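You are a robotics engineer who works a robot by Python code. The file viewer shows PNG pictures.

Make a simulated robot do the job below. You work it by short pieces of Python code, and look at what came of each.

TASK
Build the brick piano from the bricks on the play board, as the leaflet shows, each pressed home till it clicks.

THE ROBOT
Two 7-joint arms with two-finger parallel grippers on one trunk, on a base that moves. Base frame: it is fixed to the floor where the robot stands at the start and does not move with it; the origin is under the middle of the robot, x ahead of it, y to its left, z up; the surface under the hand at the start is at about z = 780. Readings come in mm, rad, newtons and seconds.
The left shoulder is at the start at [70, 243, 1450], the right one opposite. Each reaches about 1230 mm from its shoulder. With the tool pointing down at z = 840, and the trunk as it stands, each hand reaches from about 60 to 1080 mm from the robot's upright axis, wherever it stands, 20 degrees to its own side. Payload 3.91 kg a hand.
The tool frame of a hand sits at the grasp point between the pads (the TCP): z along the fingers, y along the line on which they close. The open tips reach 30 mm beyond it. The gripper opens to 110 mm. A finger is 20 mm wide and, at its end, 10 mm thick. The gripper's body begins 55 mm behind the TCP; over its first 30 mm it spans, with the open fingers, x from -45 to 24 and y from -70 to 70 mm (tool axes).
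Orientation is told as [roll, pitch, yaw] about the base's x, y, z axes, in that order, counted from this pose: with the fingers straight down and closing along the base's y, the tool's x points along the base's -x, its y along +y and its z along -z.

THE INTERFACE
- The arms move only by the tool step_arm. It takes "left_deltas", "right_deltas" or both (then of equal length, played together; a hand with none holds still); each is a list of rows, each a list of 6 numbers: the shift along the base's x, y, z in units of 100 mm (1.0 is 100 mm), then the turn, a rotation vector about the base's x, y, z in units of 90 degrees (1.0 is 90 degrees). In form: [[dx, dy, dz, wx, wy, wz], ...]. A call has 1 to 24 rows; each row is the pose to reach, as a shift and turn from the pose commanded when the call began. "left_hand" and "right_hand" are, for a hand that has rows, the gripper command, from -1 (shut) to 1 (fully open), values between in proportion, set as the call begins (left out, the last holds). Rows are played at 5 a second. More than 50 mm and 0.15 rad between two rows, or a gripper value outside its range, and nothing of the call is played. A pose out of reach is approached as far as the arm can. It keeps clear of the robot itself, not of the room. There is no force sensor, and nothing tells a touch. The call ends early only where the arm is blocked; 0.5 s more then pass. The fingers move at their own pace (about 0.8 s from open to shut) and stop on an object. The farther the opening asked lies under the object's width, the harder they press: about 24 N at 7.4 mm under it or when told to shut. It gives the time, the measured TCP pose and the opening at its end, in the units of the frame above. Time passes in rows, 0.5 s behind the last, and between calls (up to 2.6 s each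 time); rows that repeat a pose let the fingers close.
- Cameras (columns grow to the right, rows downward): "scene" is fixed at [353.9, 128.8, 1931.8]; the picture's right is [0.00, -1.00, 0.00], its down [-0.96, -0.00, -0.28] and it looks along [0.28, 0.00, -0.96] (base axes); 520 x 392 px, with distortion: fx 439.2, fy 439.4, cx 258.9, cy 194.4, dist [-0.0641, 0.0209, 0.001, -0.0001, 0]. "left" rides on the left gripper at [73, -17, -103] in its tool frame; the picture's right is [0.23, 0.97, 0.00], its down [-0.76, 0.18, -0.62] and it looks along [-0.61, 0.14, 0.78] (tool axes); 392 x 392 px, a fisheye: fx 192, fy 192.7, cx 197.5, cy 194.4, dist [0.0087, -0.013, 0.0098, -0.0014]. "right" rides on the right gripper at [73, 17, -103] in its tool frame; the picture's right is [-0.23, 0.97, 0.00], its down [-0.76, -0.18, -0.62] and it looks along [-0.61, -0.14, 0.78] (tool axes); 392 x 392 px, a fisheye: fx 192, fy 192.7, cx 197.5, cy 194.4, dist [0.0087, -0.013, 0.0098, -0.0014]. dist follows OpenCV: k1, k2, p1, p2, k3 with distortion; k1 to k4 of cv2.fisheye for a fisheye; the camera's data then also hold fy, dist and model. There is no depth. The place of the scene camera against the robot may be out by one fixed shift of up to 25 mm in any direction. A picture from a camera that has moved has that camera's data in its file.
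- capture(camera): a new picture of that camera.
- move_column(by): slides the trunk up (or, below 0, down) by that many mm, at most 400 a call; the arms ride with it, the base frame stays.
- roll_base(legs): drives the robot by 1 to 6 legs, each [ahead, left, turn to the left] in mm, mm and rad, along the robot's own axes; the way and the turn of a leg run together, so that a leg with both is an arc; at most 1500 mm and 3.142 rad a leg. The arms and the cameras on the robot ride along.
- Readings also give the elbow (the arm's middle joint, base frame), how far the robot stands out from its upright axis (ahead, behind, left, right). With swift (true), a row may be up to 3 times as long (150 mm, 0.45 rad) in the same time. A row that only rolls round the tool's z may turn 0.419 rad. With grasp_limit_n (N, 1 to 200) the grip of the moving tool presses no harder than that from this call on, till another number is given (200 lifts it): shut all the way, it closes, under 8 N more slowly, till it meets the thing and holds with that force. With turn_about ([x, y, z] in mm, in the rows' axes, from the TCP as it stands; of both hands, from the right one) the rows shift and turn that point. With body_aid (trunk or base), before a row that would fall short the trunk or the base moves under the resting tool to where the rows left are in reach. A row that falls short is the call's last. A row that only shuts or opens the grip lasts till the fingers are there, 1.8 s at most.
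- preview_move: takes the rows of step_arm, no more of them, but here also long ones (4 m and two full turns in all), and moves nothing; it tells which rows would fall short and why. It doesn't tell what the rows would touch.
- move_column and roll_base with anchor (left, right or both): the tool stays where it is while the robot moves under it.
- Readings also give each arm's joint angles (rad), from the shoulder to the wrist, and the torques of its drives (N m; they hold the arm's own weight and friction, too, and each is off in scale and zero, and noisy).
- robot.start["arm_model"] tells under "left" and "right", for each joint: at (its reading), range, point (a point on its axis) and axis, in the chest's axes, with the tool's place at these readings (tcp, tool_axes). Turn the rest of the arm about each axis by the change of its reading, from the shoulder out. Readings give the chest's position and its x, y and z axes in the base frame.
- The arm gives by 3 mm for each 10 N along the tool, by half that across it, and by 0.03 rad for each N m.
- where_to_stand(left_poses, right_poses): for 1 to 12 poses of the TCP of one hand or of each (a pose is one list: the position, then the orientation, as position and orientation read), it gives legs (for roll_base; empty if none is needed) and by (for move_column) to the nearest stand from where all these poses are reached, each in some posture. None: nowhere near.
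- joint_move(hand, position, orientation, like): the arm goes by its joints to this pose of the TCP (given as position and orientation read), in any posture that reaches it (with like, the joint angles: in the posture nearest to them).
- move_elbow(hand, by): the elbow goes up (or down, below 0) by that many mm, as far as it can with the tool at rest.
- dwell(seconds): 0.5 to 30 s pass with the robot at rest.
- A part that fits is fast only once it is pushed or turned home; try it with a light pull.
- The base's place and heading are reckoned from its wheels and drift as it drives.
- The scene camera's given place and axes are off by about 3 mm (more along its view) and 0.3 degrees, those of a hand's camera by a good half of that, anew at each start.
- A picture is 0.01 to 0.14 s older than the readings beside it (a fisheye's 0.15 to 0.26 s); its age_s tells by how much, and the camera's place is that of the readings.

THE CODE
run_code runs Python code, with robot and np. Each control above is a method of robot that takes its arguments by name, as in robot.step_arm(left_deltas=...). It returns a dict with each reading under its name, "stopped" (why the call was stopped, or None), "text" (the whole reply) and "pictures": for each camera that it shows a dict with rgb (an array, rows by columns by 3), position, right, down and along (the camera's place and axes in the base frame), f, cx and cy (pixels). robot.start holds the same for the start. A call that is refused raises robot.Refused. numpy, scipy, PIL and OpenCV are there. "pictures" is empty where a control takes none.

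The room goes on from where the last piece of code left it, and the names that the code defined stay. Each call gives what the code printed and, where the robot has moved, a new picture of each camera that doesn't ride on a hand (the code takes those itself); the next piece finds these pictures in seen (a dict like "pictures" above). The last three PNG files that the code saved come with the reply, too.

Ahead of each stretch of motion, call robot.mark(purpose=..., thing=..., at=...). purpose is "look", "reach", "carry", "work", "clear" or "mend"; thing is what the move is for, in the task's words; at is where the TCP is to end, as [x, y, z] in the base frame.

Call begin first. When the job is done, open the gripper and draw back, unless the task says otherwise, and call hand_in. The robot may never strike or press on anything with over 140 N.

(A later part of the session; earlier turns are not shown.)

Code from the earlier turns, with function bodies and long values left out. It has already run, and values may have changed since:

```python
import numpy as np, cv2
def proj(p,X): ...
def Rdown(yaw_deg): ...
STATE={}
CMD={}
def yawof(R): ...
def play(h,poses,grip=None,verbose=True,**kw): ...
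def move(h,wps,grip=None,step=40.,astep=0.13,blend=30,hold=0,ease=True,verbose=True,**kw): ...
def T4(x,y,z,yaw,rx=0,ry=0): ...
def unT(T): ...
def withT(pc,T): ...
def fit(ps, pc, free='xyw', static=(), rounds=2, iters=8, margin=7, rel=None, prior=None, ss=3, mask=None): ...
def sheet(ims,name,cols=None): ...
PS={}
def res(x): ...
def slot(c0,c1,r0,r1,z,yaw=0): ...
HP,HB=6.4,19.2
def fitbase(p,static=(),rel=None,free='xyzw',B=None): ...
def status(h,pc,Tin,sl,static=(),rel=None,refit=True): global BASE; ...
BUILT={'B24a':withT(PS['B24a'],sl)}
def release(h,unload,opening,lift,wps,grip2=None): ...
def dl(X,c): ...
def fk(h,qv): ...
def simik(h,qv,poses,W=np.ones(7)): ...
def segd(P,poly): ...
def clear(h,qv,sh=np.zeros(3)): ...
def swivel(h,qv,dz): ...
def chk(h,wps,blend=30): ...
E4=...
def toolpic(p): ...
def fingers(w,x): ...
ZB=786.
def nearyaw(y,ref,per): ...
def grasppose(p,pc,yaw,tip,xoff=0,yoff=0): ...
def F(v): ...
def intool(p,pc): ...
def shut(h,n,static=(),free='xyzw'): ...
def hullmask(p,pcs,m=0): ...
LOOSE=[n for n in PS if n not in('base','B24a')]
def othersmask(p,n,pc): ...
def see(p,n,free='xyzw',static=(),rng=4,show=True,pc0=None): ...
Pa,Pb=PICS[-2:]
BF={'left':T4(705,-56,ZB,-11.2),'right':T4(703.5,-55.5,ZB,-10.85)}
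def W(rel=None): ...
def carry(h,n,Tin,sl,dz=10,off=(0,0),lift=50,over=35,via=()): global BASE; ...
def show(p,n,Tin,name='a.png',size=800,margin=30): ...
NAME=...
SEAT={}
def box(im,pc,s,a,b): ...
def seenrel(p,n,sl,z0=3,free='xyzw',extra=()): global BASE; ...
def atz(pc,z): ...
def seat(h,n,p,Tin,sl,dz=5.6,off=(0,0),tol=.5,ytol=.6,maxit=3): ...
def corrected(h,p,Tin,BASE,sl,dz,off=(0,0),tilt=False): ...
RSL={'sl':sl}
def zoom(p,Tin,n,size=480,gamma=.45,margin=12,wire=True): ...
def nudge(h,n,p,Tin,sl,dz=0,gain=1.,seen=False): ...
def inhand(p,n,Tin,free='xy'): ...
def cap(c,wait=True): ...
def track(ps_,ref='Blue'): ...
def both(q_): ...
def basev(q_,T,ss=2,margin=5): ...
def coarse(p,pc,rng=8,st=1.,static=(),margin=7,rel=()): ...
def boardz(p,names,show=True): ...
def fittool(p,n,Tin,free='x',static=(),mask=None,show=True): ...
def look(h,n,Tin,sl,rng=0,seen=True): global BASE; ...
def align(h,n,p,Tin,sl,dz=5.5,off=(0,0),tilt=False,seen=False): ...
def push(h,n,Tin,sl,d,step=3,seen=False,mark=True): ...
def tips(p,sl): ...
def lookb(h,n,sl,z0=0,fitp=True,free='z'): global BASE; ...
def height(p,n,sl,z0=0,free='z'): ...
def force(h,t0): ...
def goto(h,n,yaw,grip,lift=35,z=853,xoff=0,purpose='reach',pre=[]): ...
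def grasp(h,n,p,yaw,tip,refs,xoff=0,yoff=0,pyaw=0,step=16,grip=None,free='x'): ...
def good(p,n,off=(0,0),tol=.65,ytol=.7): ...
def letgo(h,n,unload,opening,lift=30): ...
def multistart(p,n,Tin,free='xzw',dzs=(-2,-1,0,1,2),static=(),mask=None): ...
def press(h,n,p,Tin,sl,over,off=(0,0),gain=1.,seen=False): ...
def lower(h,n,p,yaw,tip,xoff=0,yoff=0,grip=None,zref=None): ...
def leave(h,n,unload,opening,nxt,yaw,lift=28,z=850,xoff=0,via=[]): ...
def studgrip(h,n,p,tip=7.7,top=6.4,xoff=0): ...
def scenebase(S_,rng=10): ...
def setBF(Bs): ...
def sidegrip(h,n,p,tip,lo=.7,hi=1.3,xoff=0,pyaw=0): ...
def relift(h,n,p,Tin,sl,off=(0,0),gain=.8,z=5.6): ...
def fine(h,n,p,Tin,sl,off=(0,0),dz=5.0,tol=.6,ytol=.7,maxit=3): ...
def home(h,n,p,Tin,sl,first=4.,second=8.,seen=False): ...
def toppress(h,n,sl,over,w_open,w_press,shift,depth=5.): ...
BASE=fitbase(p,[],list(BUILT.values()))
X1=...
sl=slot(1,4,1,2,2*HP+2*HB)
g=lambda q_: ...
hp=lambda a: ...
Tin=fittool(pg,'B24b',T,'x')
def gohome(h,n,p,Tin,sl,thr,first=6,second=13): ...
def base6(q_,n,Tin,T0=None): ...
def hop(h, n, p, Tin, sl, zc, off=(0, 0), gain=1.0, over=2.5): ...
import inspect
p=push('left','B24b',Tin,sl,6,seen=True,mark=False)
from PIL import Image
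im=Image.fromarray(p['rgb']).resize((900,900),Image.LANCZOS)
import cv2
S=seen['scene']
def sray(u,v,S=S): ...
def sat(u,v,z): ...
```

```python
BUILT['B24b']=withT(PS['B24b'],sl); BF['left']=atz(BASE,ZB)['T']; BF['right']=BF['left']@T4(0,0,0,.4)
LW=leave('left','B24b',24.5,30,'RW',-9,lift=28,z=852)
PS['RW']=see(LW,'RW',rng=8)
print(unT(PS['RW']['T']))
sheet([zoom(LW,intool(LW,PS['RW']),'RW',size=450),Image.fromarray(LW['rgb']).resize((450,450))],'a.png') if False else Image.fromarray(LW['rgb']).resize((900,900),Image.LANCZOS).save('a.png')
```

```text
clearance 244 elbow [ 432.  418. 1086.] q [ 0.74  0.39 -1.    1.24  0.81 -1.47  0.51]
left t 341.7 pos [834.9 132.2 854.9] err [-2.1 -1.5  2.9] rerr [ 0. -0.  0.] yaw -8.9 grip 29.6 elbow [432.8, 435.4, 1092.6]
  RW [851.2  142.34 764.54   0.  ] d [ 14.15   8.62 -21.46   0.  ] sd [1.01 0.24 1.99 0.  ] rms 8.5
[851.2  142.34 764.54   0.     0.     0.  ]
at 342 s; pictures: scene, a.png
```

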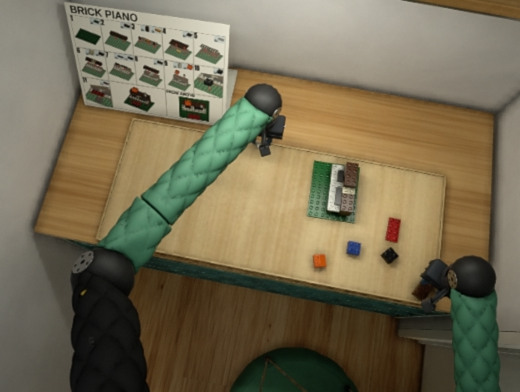

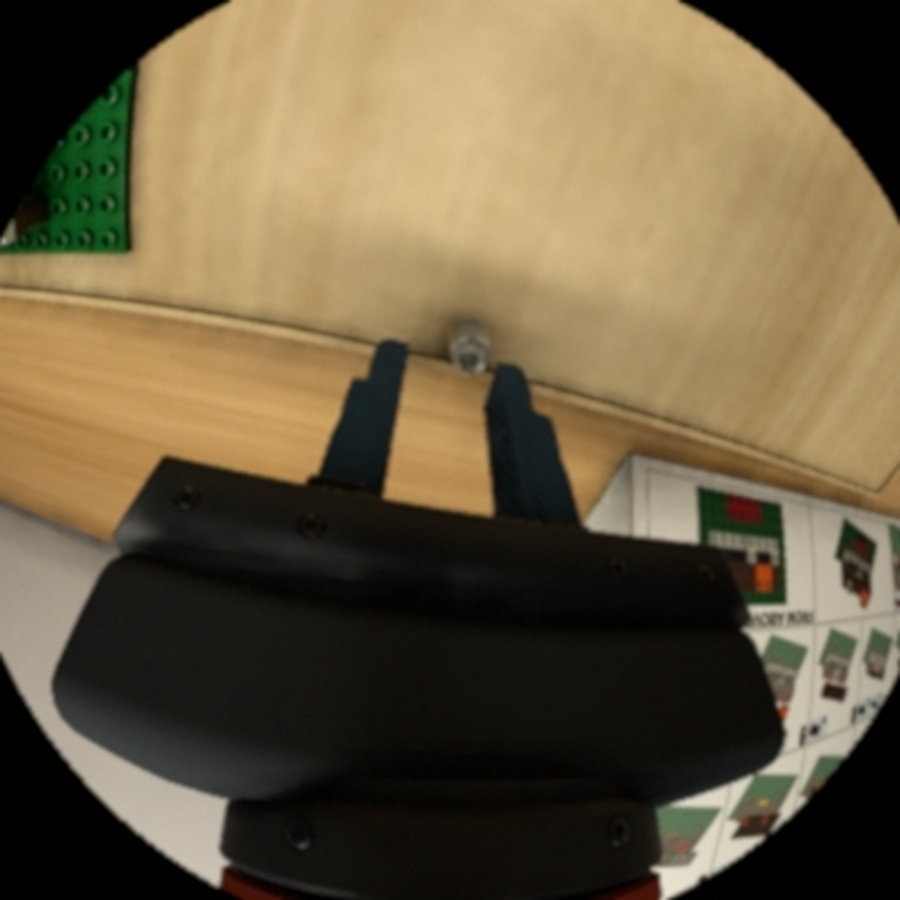

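```python
PS['RW']=withT(PS['RW'],T4(837.5,138,787.6,0))
PS['RW']=see(LW,'RW',free='xy',rng=8)
X2=robot.capture(camera='right')
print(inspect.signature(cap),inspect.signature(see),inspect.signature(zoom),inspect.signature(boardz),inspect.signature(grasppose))
print(unT(PS['B24d']['T']), unT(intool(X1,PS['B24d'])))
sheet([zoom(X1,intool(X1,PS['B24d']),'B24d',gamma=.7,size=500),zoom(LW,intool(LW,PS['RW']),'RW',gamma=.7,size=500)],'a.png')
Image.fromarray(X1['rgb']).resize((900,900),Image.LANCZOS).save('b.png')
```

```text
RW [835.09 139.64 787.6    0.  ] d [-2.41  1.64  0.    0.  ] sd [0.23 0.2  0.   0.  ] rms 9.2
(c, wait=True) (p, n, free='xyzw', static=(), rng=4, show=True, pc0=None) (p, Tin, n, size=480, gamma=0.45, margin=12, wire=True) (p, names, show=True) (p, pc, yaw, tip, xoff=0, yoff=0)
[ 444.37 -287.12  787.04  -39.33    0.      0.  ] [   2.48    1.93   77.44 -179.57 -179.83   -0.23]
at 342 s; pictures: a.png, b.png
```

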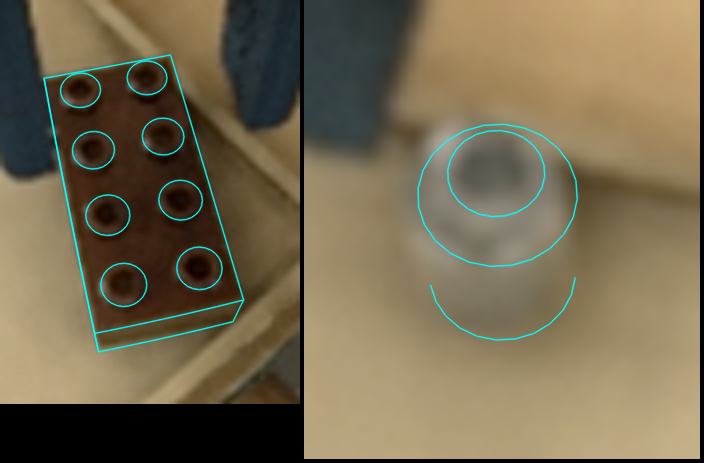

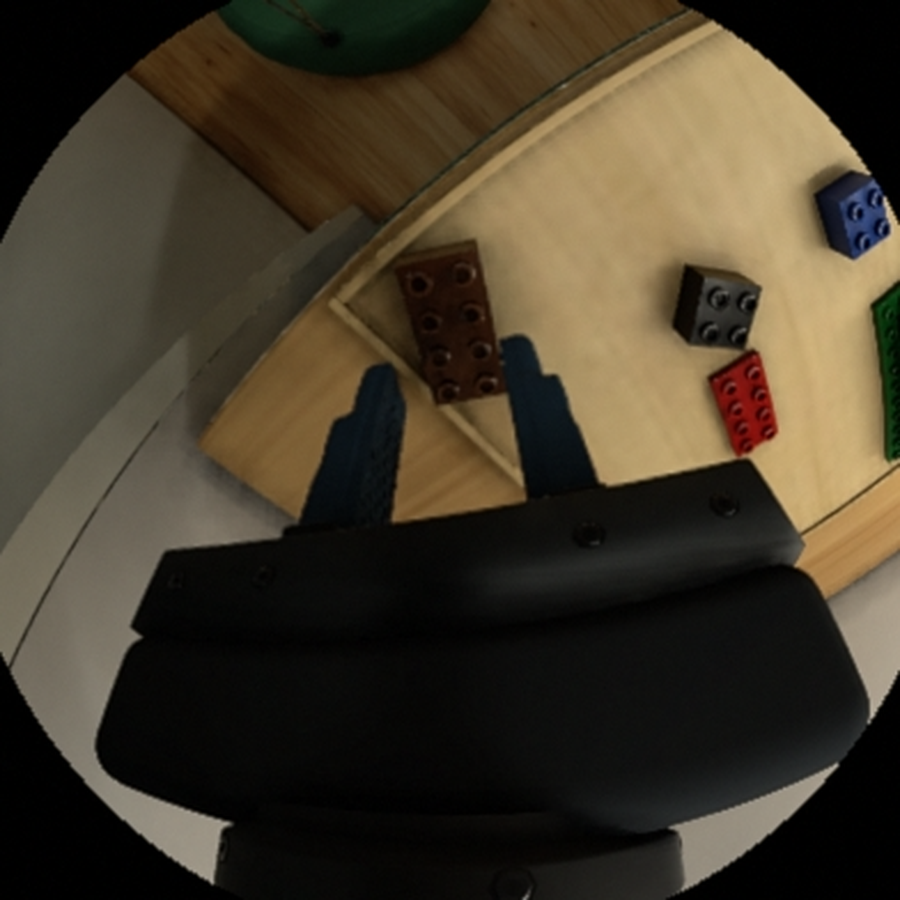

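```python
p=lower('right','B24d',X1,-39.3,20.0,grip=32)
print(STATE['right_position'],STATE['right_joint torques'])
sheet([zoom(p,intool(p,PS['B24d']),'B24d',gamma=.7,size=500),zoom(p,intool(p,PS['B24d']),'B24d',gamma=.7,size=500,wire=False)],'a.png')
```

```text
right t 343.2 pos [ 446.4 -288.   836.9] err [ 0.4 -2.9  2.4] rerr [-0.  0.  0.] yaw -38.9 grip 32.2 elbow [-47.2, -327.8, 927.0]
  B24d [ 446.57 -287.05  787.13  -39.35] d [ 2.19  0.06  0.09 -0.02] sd [0.1  0.16 0.29 0.19] rms 5.3
 in tool [   0.56    0.99   49.77 -179.56]
[446.4, -288.0, 836.9] [2.4, 9.85, 1.05, 11.63, -0.09, 0.46, -0.5]
at 344 s; pictures: scene, a.png
```

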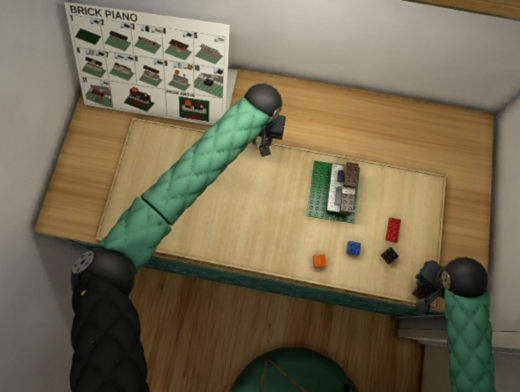

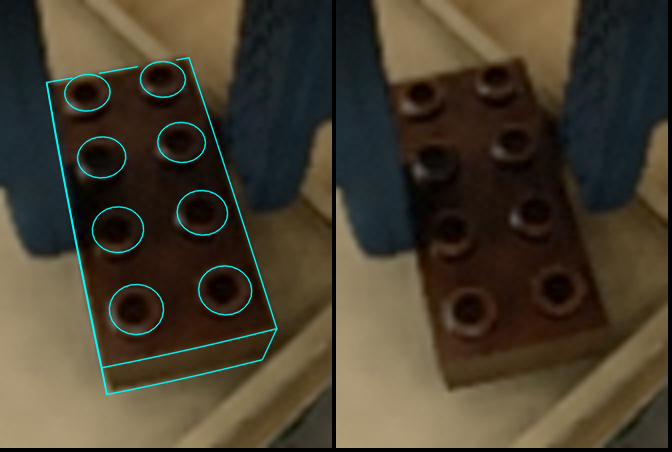

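```python
move('right',[(CMD['right'][0]+[0,0,1.4],None)],step=3,ease=False)
p=cap('right');PS['B24d']=see(p,'B24d',rng=0);e=unT(intool(p,PS['B24d']));print(e)
if 20.3<e[2]-30<21.7:
    p,Tin=studgrip('right','B24d',p,top=19.2)
    print(unT(Tin))
```

```text
right t 344.7 pos [ 444.8 -288.1  836.4] err [-1.2 -3.   0.5] rerr [-0.  0.  0.] yaw -38.9 grip 32.2 elbow [-49.9, -326.4, 927.6]
  B24d [ 445.08 -287.16  785.57  -39.53] d [-1.48 -0.11 -1.56 -0.19] sd [0.08 0.13 0.25 0.16] rms 5.7
[   0.41    0.98   50.83 -179.37 -179.83   -0.12]
right t 346.0 pos [ 444.7 -287.9  836.6] err [-1.3 -2.8  0.7] rerr [-0.  0.  0.] yaw -38.9 grip 24.9 elbow [-49.9, -326.4, 927.6]
 in tool [   0.43   -0.01   50.83 -179.69] sd [0.15 0.11 0.27 0.21] rms 5.3
[   0.43   -0.01   50.83 -179.69 -179.83   -0.12]
at 347 s; pictures: scene, a.png
```

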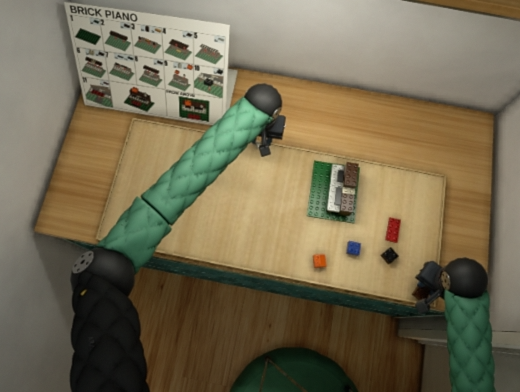

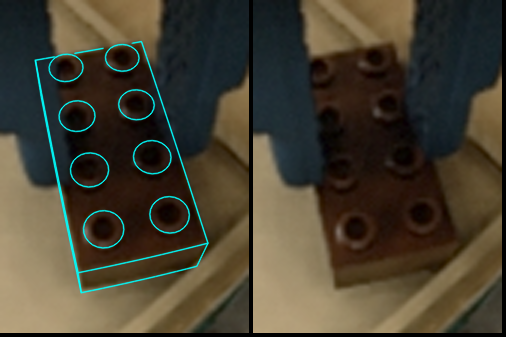

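```python
sl=slot(5,8,1,2,2*HP+2*HB); RSL['sl']=None
p=carry('right','B24d',Tin,sl,dz=9,off=(-3.5,0),lift=50,over=30)
print(STATE['right_grip_width'])
Image.fromarray(p['rgb']).resize((900,900),Image.LANCZOS).save('a.png')
```

```text
clearance 40 elbow [ 249. -338.  947.] q [ 0.28  0.21 -0.5   1.79  0.33 -1.93  0.7 ]
right t 350.0 pos [661.3 -96.8 900.9] err [-1.2 -4.1  3.9] rerr [-0. -0.  0.] yaw -8.1 grip 24.9 elbow [242.4, -347.8, 950.9]
 base [704.5  -67.16 786.49  -8.72] sd [0.03 0.01 0.04 0.02] rms 11.6
 hand-rel [-6.28 -3.83 12.38  0.34  0.17 -0.06]
 seen-rel [-5.66 -3.87 11.44  0.32] sd [0.11 0.09 0.24 0.1 ] rms 6.1
24.9
at 351 s; pictures: scene, a.png
```

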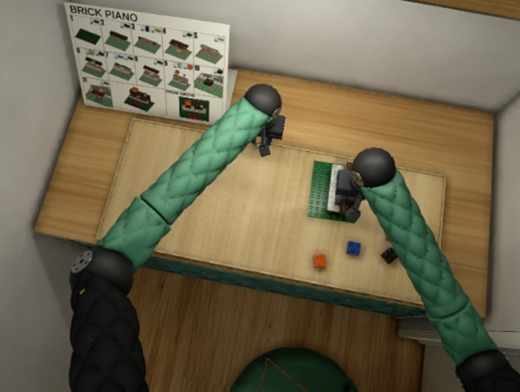

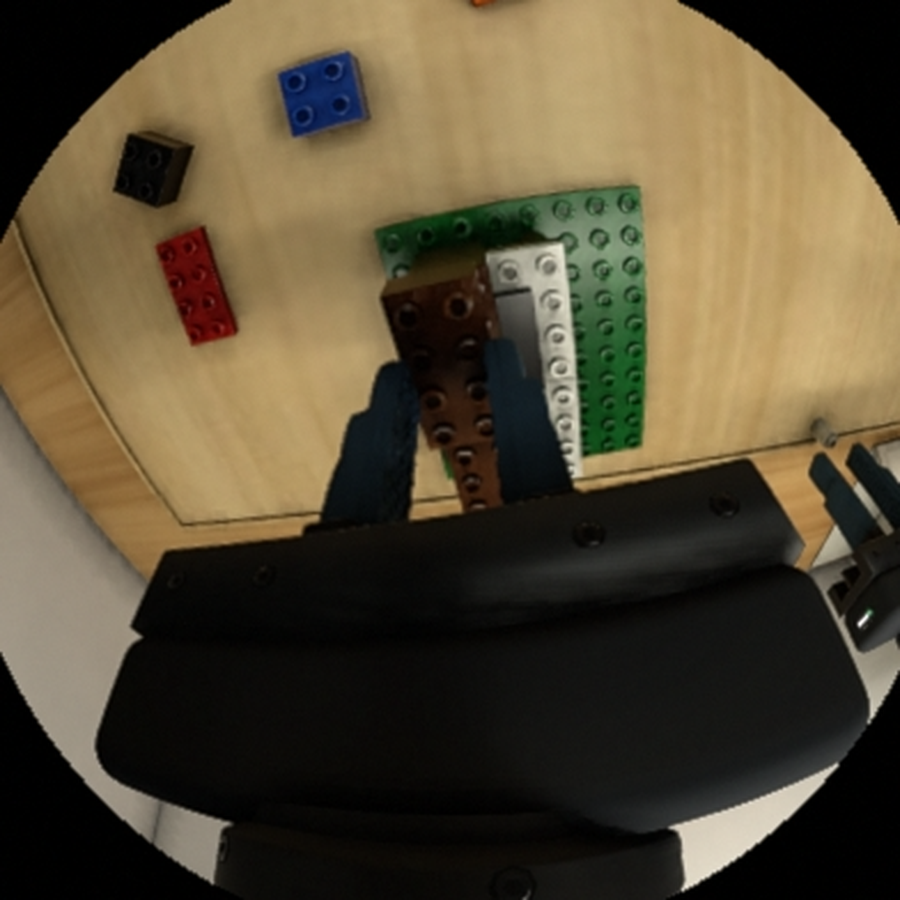

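```python
p=align('right','B24d',p,Tin,sl,dz=5.0,off=(0,0),seen=True);print(tips(p,sl)[:3],STATE['right_joint torques'])
```

```text
shift [ 6.79  2.83 -7.38]
right t 351.2 pos [667.8 -92.6 893. ] err [-1.5 -2.7  3.3] rerr [-0.  0.  0.] yaw -8.4 grip 24.9 elbow [247.8, -342.8, 950.5]
 base [704.03 -65.64 786.36  -8.55] sd [0.03 0.01 0.04 0.02] rms 11.3
 hand-rel [-0.81  0.    5.01 -0.17  0.11  0.06]
 seen-rel [-0.33 -0.    4.28 -0.16] sd [0.14 0.11 0.34 0.12] rms 6.1
[-0.41  0.03 25.84] [28.76, 5.62, 5.09, 11.5, 0.01, 0.45, -0.55]
at 352 s; pictures: scene
```

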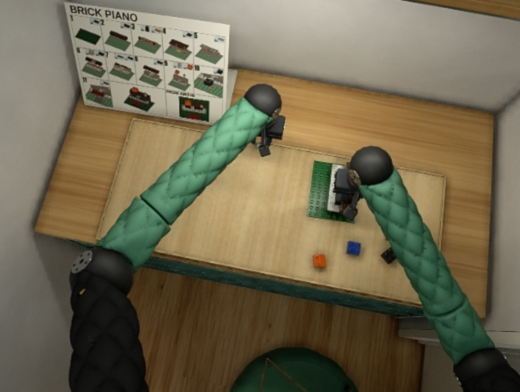

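```python
h='right';SEAT[h]=CMD[h][0]-[0,0,p['e'][2]]
d=(p['base']@sl)[:3,:3]@[0.45,0,0]
robot.mark(purpose='work',thing=NAME['B24d'],at=F(SEAT[h]+d))
c0=CMD[h][0].copy()
play(h,[(c0+d+[0,0,-1],CMD[h][1]),(c0+d+[0,0,-3],CMD[h][1]),(c0+d+[0,0,-5.2],CMD[h][1])])
p=look(h,'B24d',Tin,sl,seen=True);print(tips(p,sl)[:3],STATE['right_joint torques'])
```

```text
right t 352.5 pos [669.3 -93.5 891.8] err [-0.4 -3.5  7.3] rerr [-0. -0.  0.] yaw -8.4 grip 24.9 elbow [248.0, -342.9, 948.9]
 base [705.43 -67.05 785.95  -8.55] sd [0.03 0.01 0.04 0.02] rms 11.9
 hand-rel [-0.17  0.32  3.71 -0.18 -0.    0.06]
 seen-rel [ 0.23  0.43  3.4  -0.19] sd [0.14 0.12 0.33 0.11] rms 6.2
[ 0.24  0.39 24.55] [23.49, 5.86, 3.06, 8.42, 0.03, 1.31, -0.45]
at 353 s; pictures: scene
```

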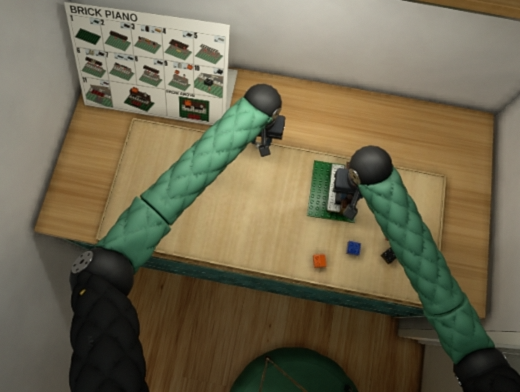

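```python
p=push(h,'B24d',Tin,sl,4.5,seen=True,mark=False);print(tips(p,sl)[:3],STATE['right_joint torques'])
```

```text
right t 353.7 pos [669.3 -92.8 890.1] err [-0.4 -2.8 10.1] rerr [-0. -0.  0.] yaw -8.4 grip 24.9 elbow [247.6, -341.8, 950.2]
 dF about 7 N
 base [705.63 -66.39 784.92  -8.56] sd [0.03 0.01 0.05 0.02] rms 10.1
 hand-rel [-0.09  0.36  2.85 -0.23 -0.12  0.06]
 seen-rel [ 0.56  0.24  1.93 -0.12] sd [0.16 0.13 0.37 0.14] rms 4.9
[ 0.31  0.47 23.68] [18.07, 8.45, 0.6, 5.8, 0.0, 1.93, -0.58]
at 354 s; pictures: scene
```

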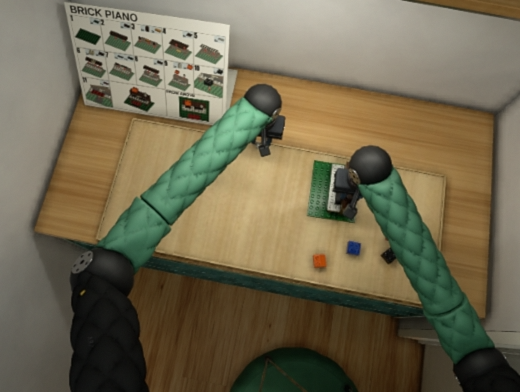

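```python
p=push(h,'B24d',Tin,sl,15,seen=True,mark=False);print(tips(p,sl)[:3],STATE['right_joint torques'])
sheet([zoom(p,intool(p,withT(PS['B24d'],p['base']@sl)),'B24d',gamma=.7,size=600,margin=25),zoom(p,intool(p,withT(PS['B24d'],p['base']@sl)),'B24d',gamma=.7,size=600,margin=25,wire=False)],'a.png')
```

```text
right t 355.5 pos [668.6 -93.4 888.6] err [-1.1 -3.4 23.6] rerr [-0. -0.  0.] yaw -8.5 grip 24.9 elbow [249.8, -339.9, 946.8]
 dF about 23 N
 base [705.1  -66.86 786.32  -8.51] sd [0.03 0.01 0.05 0.02] rms 9.9
 hand-rel [-0.4   0.2   0.15 -0.28 -0.    0.  ]
 seen-rel [ 0.03  0.15 -0.03 -0.31] sd [0.16 0.15 0.38 0.14] rms 5.2
[-0.01  0.27 20.98] [5.54, 7.71, -5.18, -3.45, -0.26, 3.53, -0.56]
at 356 s; pictures: scene, a.png
```

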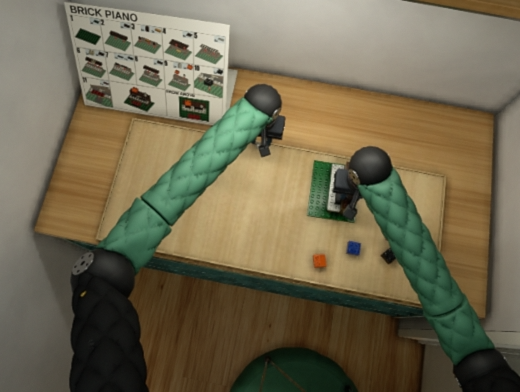

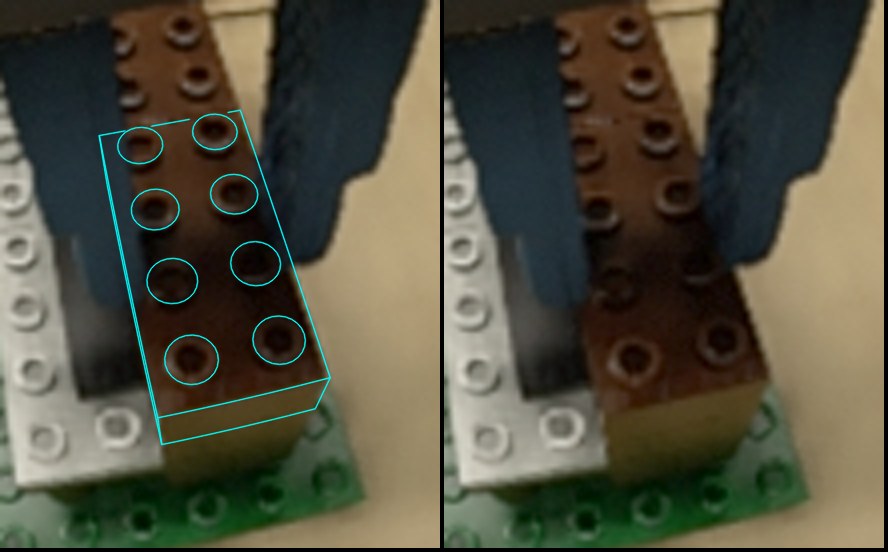

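```python
p=push(h,'B24d',Tin,sl,7,seen=True,mark=False);print(tips(p,sl)[:3],STATE['right_joint torques'])
```

```text
right t 356.8 pos [668.8 -93.3 888.4] err [-0.9 -3.3 30.4] rerr [-0. -0.  0.] yaw -8.5 grip 24.9 elbow [252.3, -337.1, 949.0]
 dF about 14 N
 base [705.18 -66.81 786.48  -8.51] sd [0.02 0.01 0.04 0.02] rms 11.0
 hand-rel [-0.28  0.27 -0.11 -0.28 -0.    0.  ]
 seen-rel [-0.04  0.29  0.27 -0.36] sd [0.15 0.13 0.34 0.13] rms 5.9
[ 0.1   0.34 20.72] [-4.48, 9.59, -7.73, -8.37, -0.44, 4.37, -0.6]
at 357 s; pictures: scene
```

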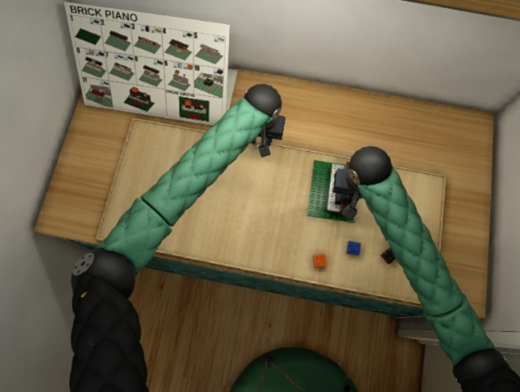

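```python
BUILT['B24d']=withT(PS['B24d'],sl); BF['right']=BASE['T'].copy(); 
S=seen['scene']
ims=[Image.fromarray(S['rgb'][245:277,304:336]).resize((480,480),Image.BICUBIC)]
print(unT(PS['Or']['T']),PS['Or'].keys())
cands=[(k,v) for k,v in globals().items() if isinstance(v,dict) and 'TT' in v and 'rgb' in v]
for k,v in cands:
    o=np.array(v['position']);d=PS['Or']['T'][:3,3]-o;a=np.degrees(np.arccos(d@np.array(v['along'])/np.linalg.norm(d)))
    if a<52 and np.linalg.norm(d)<330: print(k,round(a),round(np.linalg.norm(d)))
print(STATE["right joints allow a turn about the tool's z of"],STATE['right_joint angles'])
x=unT(PS['Or']['T'])
for yw in (94,-86):
    print(yw);chk('right',[(CMD['right'][0]+[0,0,60],None),(np.array([x[0],x[1],865]),Rdown(yw)),(np.array([x[0],x[1],827]),Rdown(yw)),(np.array([x[0],x[1],930]),Rdown(yw)),(np.array([732,-103,900]),Rdown(yw-13))])
ims[0].save('a.png')
```

```text
[513.85 -26.52 786.     4.04   0.     0.  ] dict_keys(['nx', 'ny', 'h', 'col', 'kind', 'T'])
E4 52 303
Pa 49 322
Pb 49 323
[1.396, -4.363] [0.284, 0.213, -0.503, 1.765, 0.333, -1.902, 0.707]
94
 clearance -95 elbow [ 370. -446. 1046.] q [ 0.59  0.44 -0.86  1.63  0.72 -1.71 -0.61]
-86
 clearance 42 elbow [ 251. -119.  953.] q [ 0.28 -0.23 -0.03  1.64 -0.23 -1.92  1.74]
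at 357 s; pictures: a.png
```

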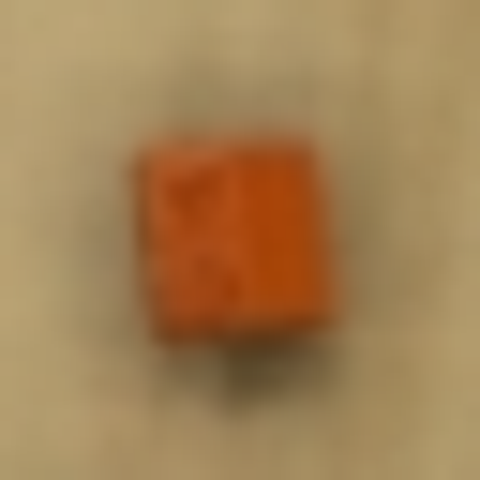

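```python
ims=[]
for q in (E4,Pa):
    for yw in (4,184):
        pc=withT(PS['Or'],T4(514,-22,787,yw))
        pc=see(q,'Or',free='xyw',rng=8,pc0=pc)
        ims.append(zoom(q,intool(q,pc),'Or',gamma=.8,size=300,wire=True))
    ims.append(zoom(q,intool(q,pc),'Or',gamma=.8,size=300,wire=False))
    print(q['position'],q['along'])
sheet(ims[:3],'a.png');sheet(ims[3:],'b.png')
```

```text
Or [514.27 -12.31 787.     6.08] d [ 0.43 14.2   1.    2.04] sd [0.22 0.17 0.   1.02] rms 20.7
  Or [ 515.2   -20.76  787.   -174.77] d [   1.35    5.75    1.   -178.81] sd [0.08 0.1  0.   0.39] rms 13.0
[ 531.1  -268.42  968.06] [ 0.58  0.23 -0.78]
  Or [512.69 -13.16 787.     4.47] d [-1.15 13.35  1.    0.43] sd [0.2  0.27 0.   1.14] rms 11.6
  Or [ 514.04  -28.96  787.   -174.62] d [   0.19   -2.44    1.   -178.66] sd [0.15 0.31 0.   0.92] rms 11.4
[ 498.04 -318.38  920.8 ] [ 0.53  0.33 -0.78]
at 357 s; pictures: a.png, b.png
```

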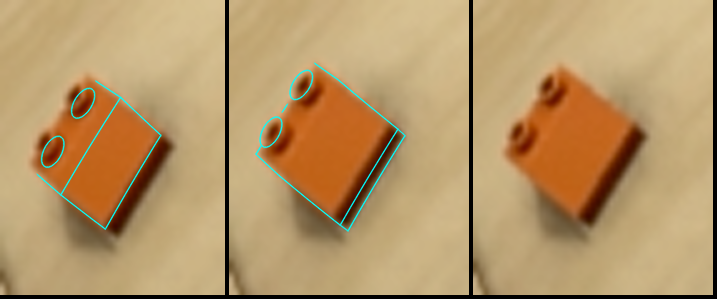

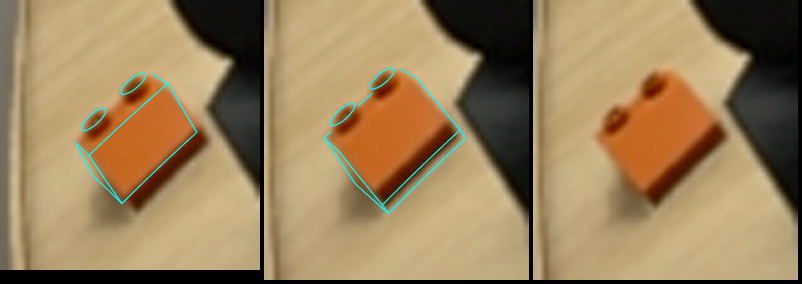

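```python
from scipy.spatial.transform import Rotation as Rot
PS['Or']=withT(PS['Or'],T4(514.5,-22,787,185))
def prev(h,wps):
    p0,R0=CMD[h];rows=[];y0=yawof(R0)
    for pt,yw in wps: rows.append(list((np.array(pt)-p0)/100)+[0,0,(yw-y0)/90])
    r=robot.preview_move(**{h+'_deltas':rows});print(r['text'][:600])
print(unT(PS['K22']['T']),unT(PS['Red']['T']),unT(BUILT['Y']['T']))
c=CMD['right'][0]
W_=[(c+[0,0,60],-8.5),((529,-203,865),-51.6),((529,-203,826),-51.6),((529,-203,930),-51.6),((712,-19.6,930),-98.7),((712,-19.6,825),-98.7)]
prev('right',W_);chk('right',[(np.array(a,float),Rdown(b)) for a,b in W_])
W_=[((835,139,826),-9),((835,139,930),-9),((662,-85,930),-9),((662,-85,897),-9),((662,-85,930),-9),((514,-22,865),-85),((514,-22,826),-85),((514,-22,930),-85),((640,-30,940),0),((732,-103,940),81),((732,-103,890),81)]
prev('left',W_);chk('left',[(np.array(a,float),Rdown(b)) for a,b in W_])
print(STATE["left joints allow a turn about the tool's z of"],STATE['left_joint angles'])
print([ (j['range']) for j in robot.start['arm_model']['left']['joints']] if 'joints' in robot.start['arm_model']['left'] else robot.start['arm_model']['left'])
```

```text
[ 529.01 -202.65  786.28  -51.62    0.      0.  ] [ 598.22 -219.97  787.7   -13.8     0.      0.  ] [ 0.  -8.   6.4  0.   0.   0. ]
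every row is in reach
 clearance 40 elbow [ 249. -194.  940.] q [ 0.27 -0.07 -0.35  1.52  0.03 -1.8   2.08]
left hand would fall short: row 3, 4, 5, 6, 7, 8, 9, 10, 11 (row 3: the arm would meet the other arm; short by 105.0 mm and 0.0 rad; the last pose is in reach with the trunk moved by -250.0 mm; with body_aid the robot looks for a place from which the rows are in reach)
 clearance 206 elbow [ 373.  236. 1000.] q [ 0.54  0.04 -0.78  1.44  0.41 -1.8   2.2 ]
[3.665, -3.142] [0.756, 0.414, -1.0, 1.318, 0.819, -1.522, 0.546]
{'at': [0.63582, 0.87284, -0.80809, 1.93103, 1.03882, -1.71548, 0.79273], 'range': [[-1.15192, 2.96706], [-0.40143, 2.56563], [-2.56563, 2.56563], [0.03491, 2.51327], [-2.86234, 2.86234], [-2.00713, 2.00713], [-3.00197, 3.00197]], 'point': [[57.0, 153.6, 1.5], [57.0, 240.3, 1.6], [119.7, 364.7, -81.5], [298.8, 637.8, -276.6], [434.4, 545.7, -270.1], [669.3, 306.3, -217.7], [670.2, 306.5, -272.7]], 'axis': [[0.0, -1.0, -0.0015], [0.7992, -0.0009, 0.601], [-0.3863, -0.7669, 0.5125], [-0.2596, -0.4427, -0.8582], [-0.6921, 0.7051, -0.1543], [-0.7121, -0.702, -0.0135], [-0.0168, -0.0021, 0.9999]], 'slides': [False, False, False, False, False, False, False], 'tcp': [672.5, 306.7, -407.7], 'tool_axes': [[-0.9999, 0.0, -0.0168], [-0.0001, 1.0, 0.0021], [0.0168, 0.0021, -0.9999]]}
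at 357 s; pictures: scene
```

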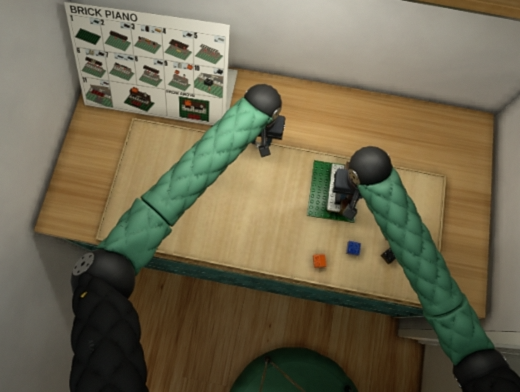

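```python
RK=leave('right','B24d',28.5,30,'K22',-51.6,lift=28,z=853)
PS['K22']=see(RK,'K22',rng=5)
print(boardz(RK,'Red Blue'))
Image.fromarray(RK['rgb']).resize((900,900),Image.LANCZOS).save('a.png')
```

```text
clearance 39 elbow [  58. -341.  916.] q [-0.09  0.2  -0.23  1.98  0.18 -1.84  1.2 ]
right t 361.2 pos [ 526.1 -203.6  856.5] err [-2.9 -0.9  3.5] rerr [-0. -0. -0.] yaw -51.7 grip 29.6 elbow [60.0, -346.9, 919.8]
  K22 [ 527.66 -203.74  784.63  -51.46] d [-1.35 -1.09 -1.65  0.15] sd [0.06 0.12 0.26 0.23] rms 4.7
 board z [785.7 786.8] 786.25 tip est 39.75
786.2541685731945
at 362 s; pictures: scene, a.png
```

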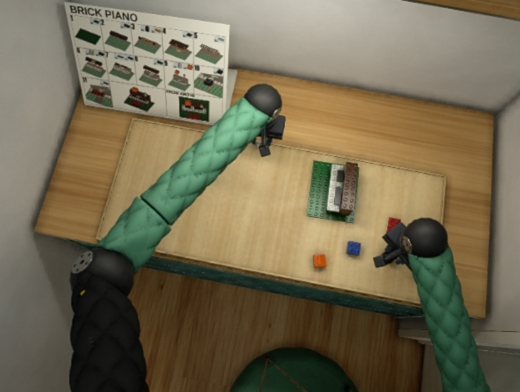

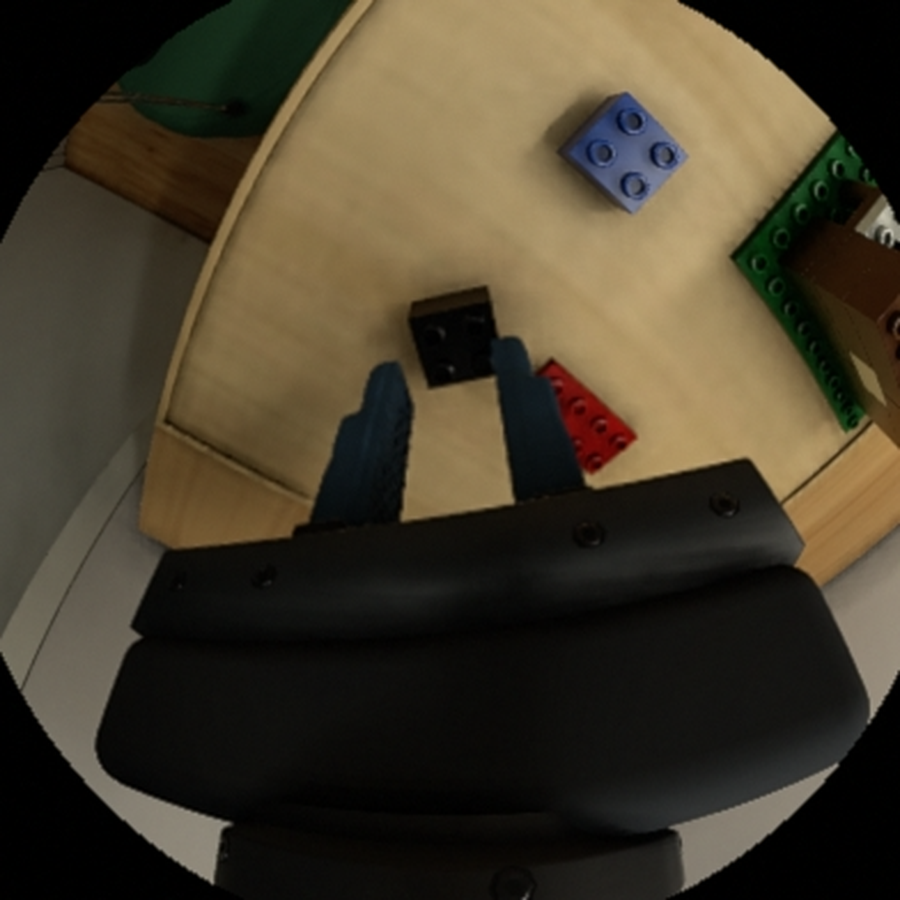

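```python
B=withT(BASE,BF['left'])
pc,x,sd,vs=fit(LW,B,'xyzw',static=[],ss=2,rel=[v for k,v in BUILT.items() if k!='B24d'],iters=8,margin=5);print(x,sd,vs[0].rms)
L2=cap('left',wait=False)
ims=[]
for q in (LW,L2):
  for z in (786.6,787.6):
    pc=see(q,'RW',free='xy',rng=2,pc0=withT(PS['RW'],T4(835,139.6,z,0)))
  ims+= [zoom(q,intool(q,pc),'RW',gamma=1.2,size=400),zoom(q,intool(q,pc),'RW',gamma=1.2,size=400,wire=False)]
sheet(ims[:2],'a.png');sheet(ims[2:],'b.png')
print(PS['RW'],PS['Ra'])
```

```text
[704.45 -67.34 784.42  -9.19   0.     0.  ] [0.06 0.14 0.16 0.06 0.   0.  ] 5.825231227194061
  RW [833.46 136.3  786.6    0.  ] d [-1.62 -3.34 -1.    0.  ] sd [0.18 0.19 0.   0.  ] rms 8.9
  RW [832.98 136.22 787.6    0.  ] d [-2.11 -3.42  0.    0.  ] sd [0.18 0.19 0.   0.  ] rms 8.9
  RW [832.67 136.36 786.6    0.  ] d [-2.42 -3.28 -1.    0.  ] sd [0.18 0.22 0.   0.  ] rms 8.2
  RW [832.25 136.41 787.6    0.  ] d [-2.84 -3.23  0.    0.  ] sd [0.18 0.21 0.   0.  ] rms 8.2
{'nx': 1, 'ny': 1, 'h': 'HB', 'col': 'white', 'kind': 'round', 'T': array([[  1.  ,   0.  ,   0.  , 835.09],
       [  0.  ,   1.  ,   0.  , 139.64],
       [  0.  ,   0.  ,   1.  , 787.6 ],
       [  0.  ,   0.  ,   0.  ,   1.  ]])} {'nx': 1, 'ny': 1, 'h': 'HB', 'col': 'brown', 'kind': 'round', 'T': array([[  1.  ,   0.  ,   0.  , 697.35],
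       [  0.  ,   1.  ,   0.  , 238.29],
       [  0.  ,   0.  ,   1.  , 786.02],
       [  0.  ,   0.  ,   0.  ,   1.  ]])}
at 362 s; pictures: a.png, b.png
```

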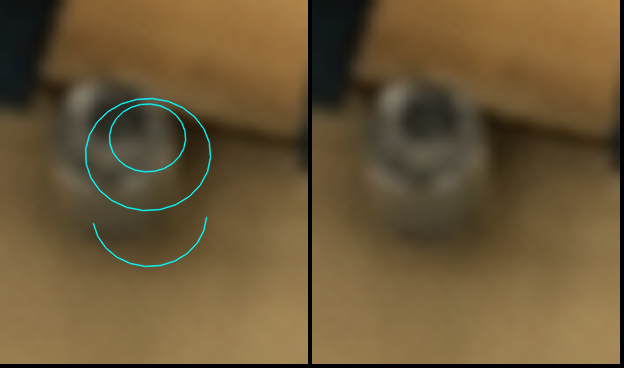

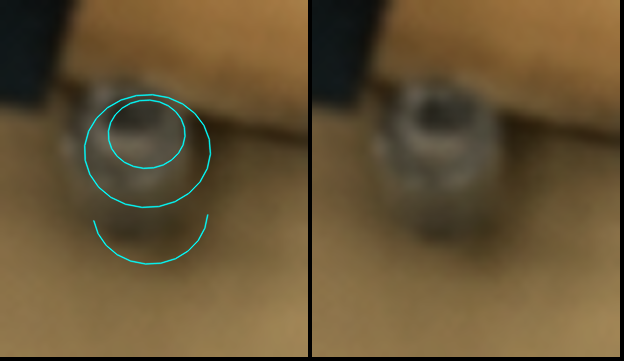

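```python
import types
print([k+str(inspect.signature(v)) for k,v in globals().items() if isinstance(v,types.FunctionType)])
print(LW.keys())
```

```text
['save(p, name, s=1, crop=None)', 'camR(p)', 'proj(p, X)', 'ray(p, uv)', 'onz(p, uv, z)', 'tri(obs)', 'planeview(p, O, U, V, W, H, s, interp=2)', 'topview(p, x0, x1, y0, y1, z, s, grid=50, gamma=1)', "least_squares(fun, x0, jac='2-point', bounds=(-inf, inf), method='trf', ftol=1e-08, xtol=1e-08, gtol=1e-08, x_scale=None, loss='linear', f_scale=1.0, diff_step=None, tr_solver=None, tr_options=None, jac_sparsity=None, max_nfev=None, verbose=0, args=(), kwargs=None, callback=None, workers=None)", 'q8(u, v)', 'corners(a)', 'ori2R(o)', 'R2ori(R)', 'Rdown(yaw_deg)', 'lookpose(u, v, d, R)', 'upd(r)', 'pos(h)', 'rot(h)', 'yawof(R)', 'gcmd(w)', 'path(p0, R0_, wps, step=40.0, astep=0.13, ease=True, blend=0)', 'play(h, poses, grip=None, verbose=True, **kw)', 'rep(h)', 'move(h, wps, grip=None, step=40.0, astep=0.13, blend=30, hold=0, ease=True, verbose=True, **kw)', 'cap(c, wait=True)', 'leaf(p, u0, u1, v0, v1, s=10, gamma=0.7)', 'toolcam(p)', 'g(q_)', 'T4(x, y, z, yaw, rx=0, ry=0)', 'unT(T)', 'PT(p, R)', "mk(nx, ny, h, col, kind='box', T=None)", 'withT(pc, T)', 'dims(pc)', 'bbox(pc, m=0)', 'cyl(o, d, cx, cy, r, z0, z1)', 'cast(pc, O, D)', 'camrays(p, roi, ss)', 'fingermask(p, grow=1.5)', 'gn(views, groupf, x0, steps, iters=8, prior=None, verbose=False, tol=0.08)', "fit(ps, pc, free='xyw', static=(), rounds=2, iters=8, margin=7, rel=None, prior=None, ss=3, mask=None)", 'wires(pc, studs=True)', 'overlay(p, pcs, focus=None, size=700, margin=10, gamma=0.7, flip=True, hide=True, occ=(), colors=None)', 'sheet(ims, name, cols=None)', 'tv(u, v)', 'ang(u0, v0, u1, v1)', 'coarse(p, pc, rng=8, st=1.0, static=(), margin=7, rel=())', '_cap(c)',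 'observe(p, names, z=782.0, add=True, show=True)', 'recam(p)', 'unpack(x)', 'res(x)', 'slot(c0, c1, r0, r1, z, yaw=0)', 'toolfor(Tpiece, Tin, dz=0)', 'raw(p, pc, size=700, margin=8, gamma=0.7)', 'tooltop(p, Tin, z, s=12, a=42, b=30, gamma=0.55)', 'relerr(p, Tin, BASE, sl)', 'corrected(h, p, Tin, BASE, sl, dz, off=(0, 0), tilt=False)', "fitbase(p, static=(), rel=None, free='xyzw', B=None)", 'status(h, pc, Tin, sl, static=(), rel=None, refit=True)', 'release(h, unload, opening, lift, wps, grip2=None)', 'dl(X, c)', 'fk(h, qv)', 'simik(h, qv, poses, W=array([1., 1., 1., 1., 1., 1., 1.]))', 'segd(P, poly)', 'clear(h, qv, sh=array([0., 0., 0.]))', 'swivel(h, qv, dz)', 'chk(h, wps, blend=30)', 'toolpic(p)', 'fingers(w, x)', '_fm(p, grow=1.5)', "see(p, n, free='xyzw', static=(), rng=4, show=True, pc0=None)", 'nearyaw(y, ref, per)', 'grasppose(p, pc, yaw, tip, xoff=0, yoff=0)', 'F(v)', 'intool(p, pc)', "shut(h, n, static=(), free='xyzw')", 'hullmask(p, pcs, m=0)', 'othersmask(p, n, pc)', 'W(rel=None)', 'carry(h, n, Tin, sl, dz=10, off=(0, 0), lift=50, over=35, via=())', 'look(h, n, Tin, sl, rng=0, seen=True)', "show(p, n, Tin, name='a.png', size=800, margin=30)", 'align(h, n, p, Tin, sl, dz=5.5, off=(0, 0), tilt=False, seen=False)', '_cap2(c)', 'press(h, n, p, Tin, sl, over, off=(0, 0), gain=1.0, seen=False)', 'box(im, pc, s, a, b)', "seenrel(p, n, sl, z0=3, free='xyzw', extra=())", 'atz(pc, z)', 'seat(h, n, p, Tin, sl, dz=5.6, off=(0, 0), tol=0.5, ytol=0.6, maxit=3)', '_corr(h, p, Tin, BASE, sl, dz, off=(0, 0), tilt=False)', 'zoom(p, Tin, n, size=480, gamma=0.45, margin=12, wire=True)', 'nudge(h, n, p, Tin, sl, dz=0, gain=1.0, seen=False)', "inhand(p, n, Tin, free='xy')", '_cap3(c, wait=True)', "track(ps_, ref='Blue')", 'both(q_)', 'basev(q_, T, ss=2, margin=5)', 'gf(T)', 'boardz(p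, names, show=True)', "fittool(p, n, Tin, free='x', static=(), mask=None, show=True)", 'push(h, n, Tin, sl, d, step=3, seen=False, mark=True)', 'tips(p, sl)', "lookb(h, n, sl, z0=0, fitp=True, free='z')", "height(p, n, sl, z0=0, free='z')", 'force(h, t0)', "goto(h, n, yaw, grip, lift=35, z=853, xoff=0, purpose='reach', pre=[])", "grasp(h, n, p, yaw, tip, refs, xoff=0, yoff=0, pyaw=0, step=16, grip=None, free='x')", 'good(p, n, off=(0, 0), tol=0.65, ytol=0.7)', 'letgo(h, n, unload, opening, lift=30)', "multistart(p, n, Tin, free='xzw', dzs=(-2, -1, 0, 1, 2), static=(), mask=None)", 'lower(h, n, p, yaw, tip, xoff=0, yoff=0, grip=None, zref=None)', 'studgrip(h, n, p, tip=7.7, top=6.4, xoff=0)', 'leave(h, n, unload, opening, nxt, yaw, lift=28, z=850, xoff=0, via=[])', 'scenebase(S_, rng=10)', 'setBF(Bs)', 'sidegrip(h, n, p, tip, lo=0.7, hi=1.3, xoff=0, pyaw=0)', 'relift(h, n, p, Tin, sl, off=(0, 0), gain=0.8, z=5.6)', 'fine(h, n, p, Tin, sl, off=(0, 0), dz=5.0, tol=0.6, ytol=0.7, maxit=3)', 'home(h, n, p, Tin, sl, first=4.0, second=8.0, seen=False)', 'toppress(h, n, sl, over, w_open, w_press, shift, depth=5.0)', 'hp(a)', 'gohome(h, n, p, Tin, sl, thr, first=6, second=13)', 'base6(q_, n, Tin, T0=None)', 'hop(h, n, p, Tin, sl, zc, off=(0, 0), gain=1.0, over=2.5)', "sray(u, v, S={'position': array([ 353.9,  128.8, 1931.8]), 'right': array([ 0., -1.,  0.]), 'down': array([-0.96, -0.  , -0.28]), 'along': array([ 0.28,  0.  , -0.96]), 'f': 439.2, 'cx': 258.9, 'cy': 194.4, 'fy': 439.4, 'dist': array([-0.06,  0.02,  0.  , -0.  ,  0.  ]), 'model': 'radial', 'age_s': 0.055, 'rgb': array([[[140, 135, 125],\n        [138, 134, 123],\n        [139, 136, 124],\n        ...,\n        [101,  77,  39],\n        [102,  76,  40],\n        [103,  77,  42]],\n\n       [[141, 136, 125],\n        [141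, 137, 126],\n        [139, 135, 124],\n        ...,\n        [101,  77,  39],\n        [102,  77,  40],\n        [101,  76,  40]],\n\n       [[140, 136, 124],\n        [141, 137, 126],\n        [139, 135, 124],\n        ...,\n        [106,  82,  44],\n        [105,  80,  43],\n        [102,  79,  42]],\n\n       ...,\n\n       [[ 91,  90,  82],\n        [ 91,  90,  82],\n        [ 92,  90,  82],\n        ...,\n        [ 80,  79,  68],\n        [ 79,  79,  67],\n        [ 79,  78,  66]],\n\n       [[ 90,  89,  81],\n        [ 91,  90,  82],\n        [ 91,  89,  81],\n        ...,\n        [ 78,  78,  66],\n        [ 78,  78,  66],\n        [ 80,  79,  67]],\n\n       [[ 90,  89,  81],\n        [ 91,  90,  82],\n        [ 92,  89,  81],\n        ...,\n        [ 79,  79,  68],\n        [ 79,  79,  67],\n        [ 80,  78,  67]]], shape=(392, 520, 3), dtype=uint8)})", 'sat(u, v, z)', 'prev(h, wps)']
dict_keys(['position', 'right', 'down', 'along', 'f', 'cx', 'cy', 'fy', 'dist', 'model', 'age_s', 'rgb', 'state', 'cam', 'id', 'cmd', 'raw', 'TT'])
at 362 s; pictures: none, as the robot has not moved
```

```python
def avgpic(h,k=4):
    qs=[cap(h,wait=False) for _ in range(k)];q=dict(qs[0]);q['rgb']=np.mean([a['rgb'] for a in qs],0).round().astype(np.uint8);return q
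LA=avgpic('left',6)
from PIL import ImageDraw
def ztop(q,cx,cy,z,r=16,s=20,gamma=1):
    xs=cx+r-np.arange(2*r*s)/s; ys=cy+r-np.arange(2*r*s)/s
    X,Y=np.meshgrid(xs,ys,indexing='ij');P=np.stack([X.ravel(),Y.ravel(),np.full(X.size,z)],1)
    uv=proj(q,P).reshape(X.shape+(2,)).astype(np.float32)
    im=cv2.remap(q['rgb'],uv[...,0],uv[...,1],cv2.INTER_CUBIC).astype(float)
    lo,hi=np.percentile(im,1),np.percentile(im,99.7);im=(np.clip((im-lo)/(hi-lo),0,1)**gamma*255).astype(np.uint8)
    im=Image.fromarray(im);d=ImageDraw.Draw(im)
    for k in range(-r,r+1,4):
        d.line([(r*s+k*s,0),(r*s+k*s,10)],fill='cyan');d.line([(0,r*s+k*s),(10,r*s+k*s)],fill='cyan')
    d.line([(r*s-8,r*s),(r*s+8,r*s)],fill='red');d.line([(r*s,r*s-8),(r*s,r*s+8)],fill='red')
    return im
ztop(LA,836,140,786.5+23.7).save('a.png')
```

```text
at 362 s; pictures: a.png
```

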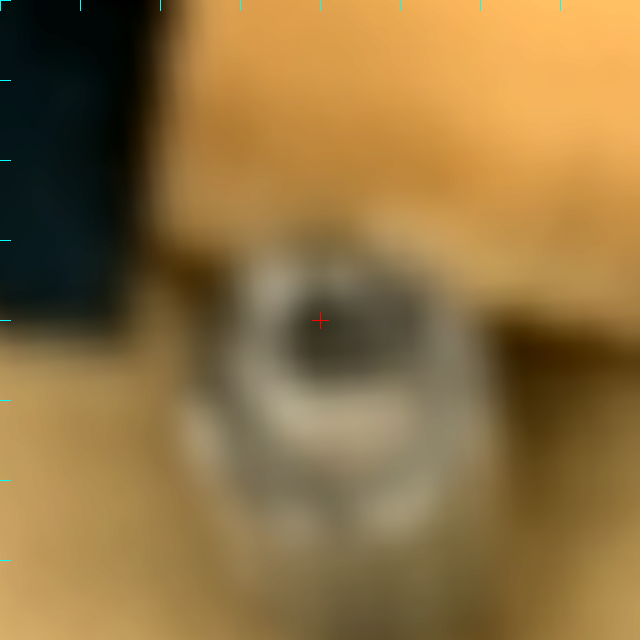

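```python
PS['RW']=withT(PS['RW'],T4(835.5,138.6,786.5,0))
h='left'
pt,Rt=grasppose(LW,PS['RW'],-9,10.0,0,0);print(pt)
robot.mark(purpose='reach',thing=NAME['RW'],at=F(pt))
dz=CMD[h][0][2]-pt[2]
move(h,[(pt+[0,0,min(dz*.7,20)],Rt),(pt,Rt)],step=14,blend=6)
LB=avgpic('left',1) if False else cap('left')
LB=avgpic('left',6);t=LB['TT'];print(unT(t))
ztop(LB,t[0,3],t[1,3],786.5+23.7).save('a.png')
```

```text
[837.75 140.13 823.5 ]
left t 362.9 pos [835.9 139.5 825.2] err [-1.8 -0.6  1.7] rerr [ 0. -0.  0.] yaw -8.9 grip 29.6 elbow [427.5, 430.4, 1088.9]
[835.9  139.5  825.1  171.06 179.89   0.06]
at 363 s; pictures: scene, a.png
```

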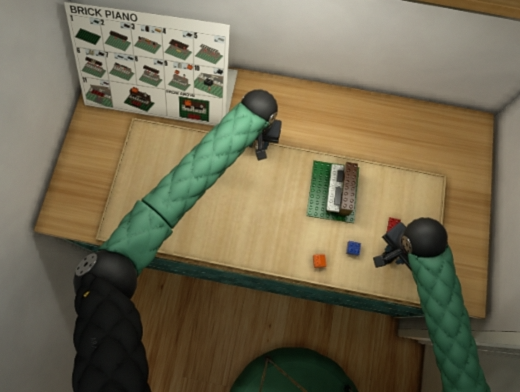

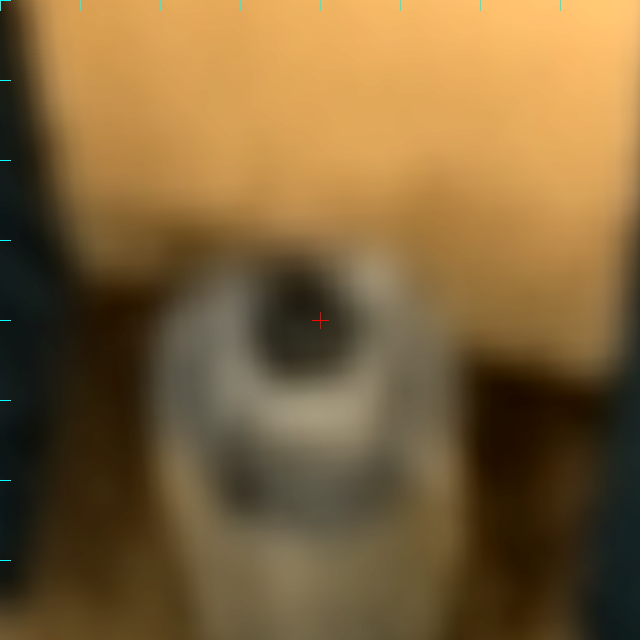

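```python
move(h,[(CMD[h][0],None)],grip=0)
LC=cap('left');LC=avgpic('left',6);t=LC['TT'];print(unT(t))
ztop(LC,t[0,3],t[1,3],786.5+23.7).save('a.png')
H=T4(0,0,786.5,yawof(t[:3,:3]));H[:2,3]=(t@[0,0,t[2,3]-786.5,1])[:2]
Tin=np.linalg.inv(t)@H;print(unT(Tin))
m=othersmask(LC,'RW',withT(PS['RW'],t@Tin))
T1=fittool(LC,'RW',Tin,'x',mask=m);T2_=fittool(LC,'RW',Tin,'xyz',mask=m)
sheet([zoom(LC,T1,'RW',gamma=1,size=450),zoom(LC,T1,'RW',gamma=1,size=450,wire=False)],'b.png')
```

```text
left t 364.1 pos [835.9 139.7 825.5] err [-1.8 -0.4  2. ] rerr [ 0. -0.  0.] yaw -8.9 grip 14.4 elbow [427.5, 430.4, 1088.9]
[835.9  139.7  825.5  171.06 179.89   0.06]
[   0.     -0.     39.   -180.    179.89   -0.06]
 in tool [  -0.3   -0.    39.  -180. ] sd [0.14 0.   0.   0.  ] rms 5.0
 in tool [  -0.69   -0.04   39.65 -180.  ] sd [0.91 0.31 1.58 0.  ] rms 5.1
at 365 s; pictures: scene, a.png, b.png
```

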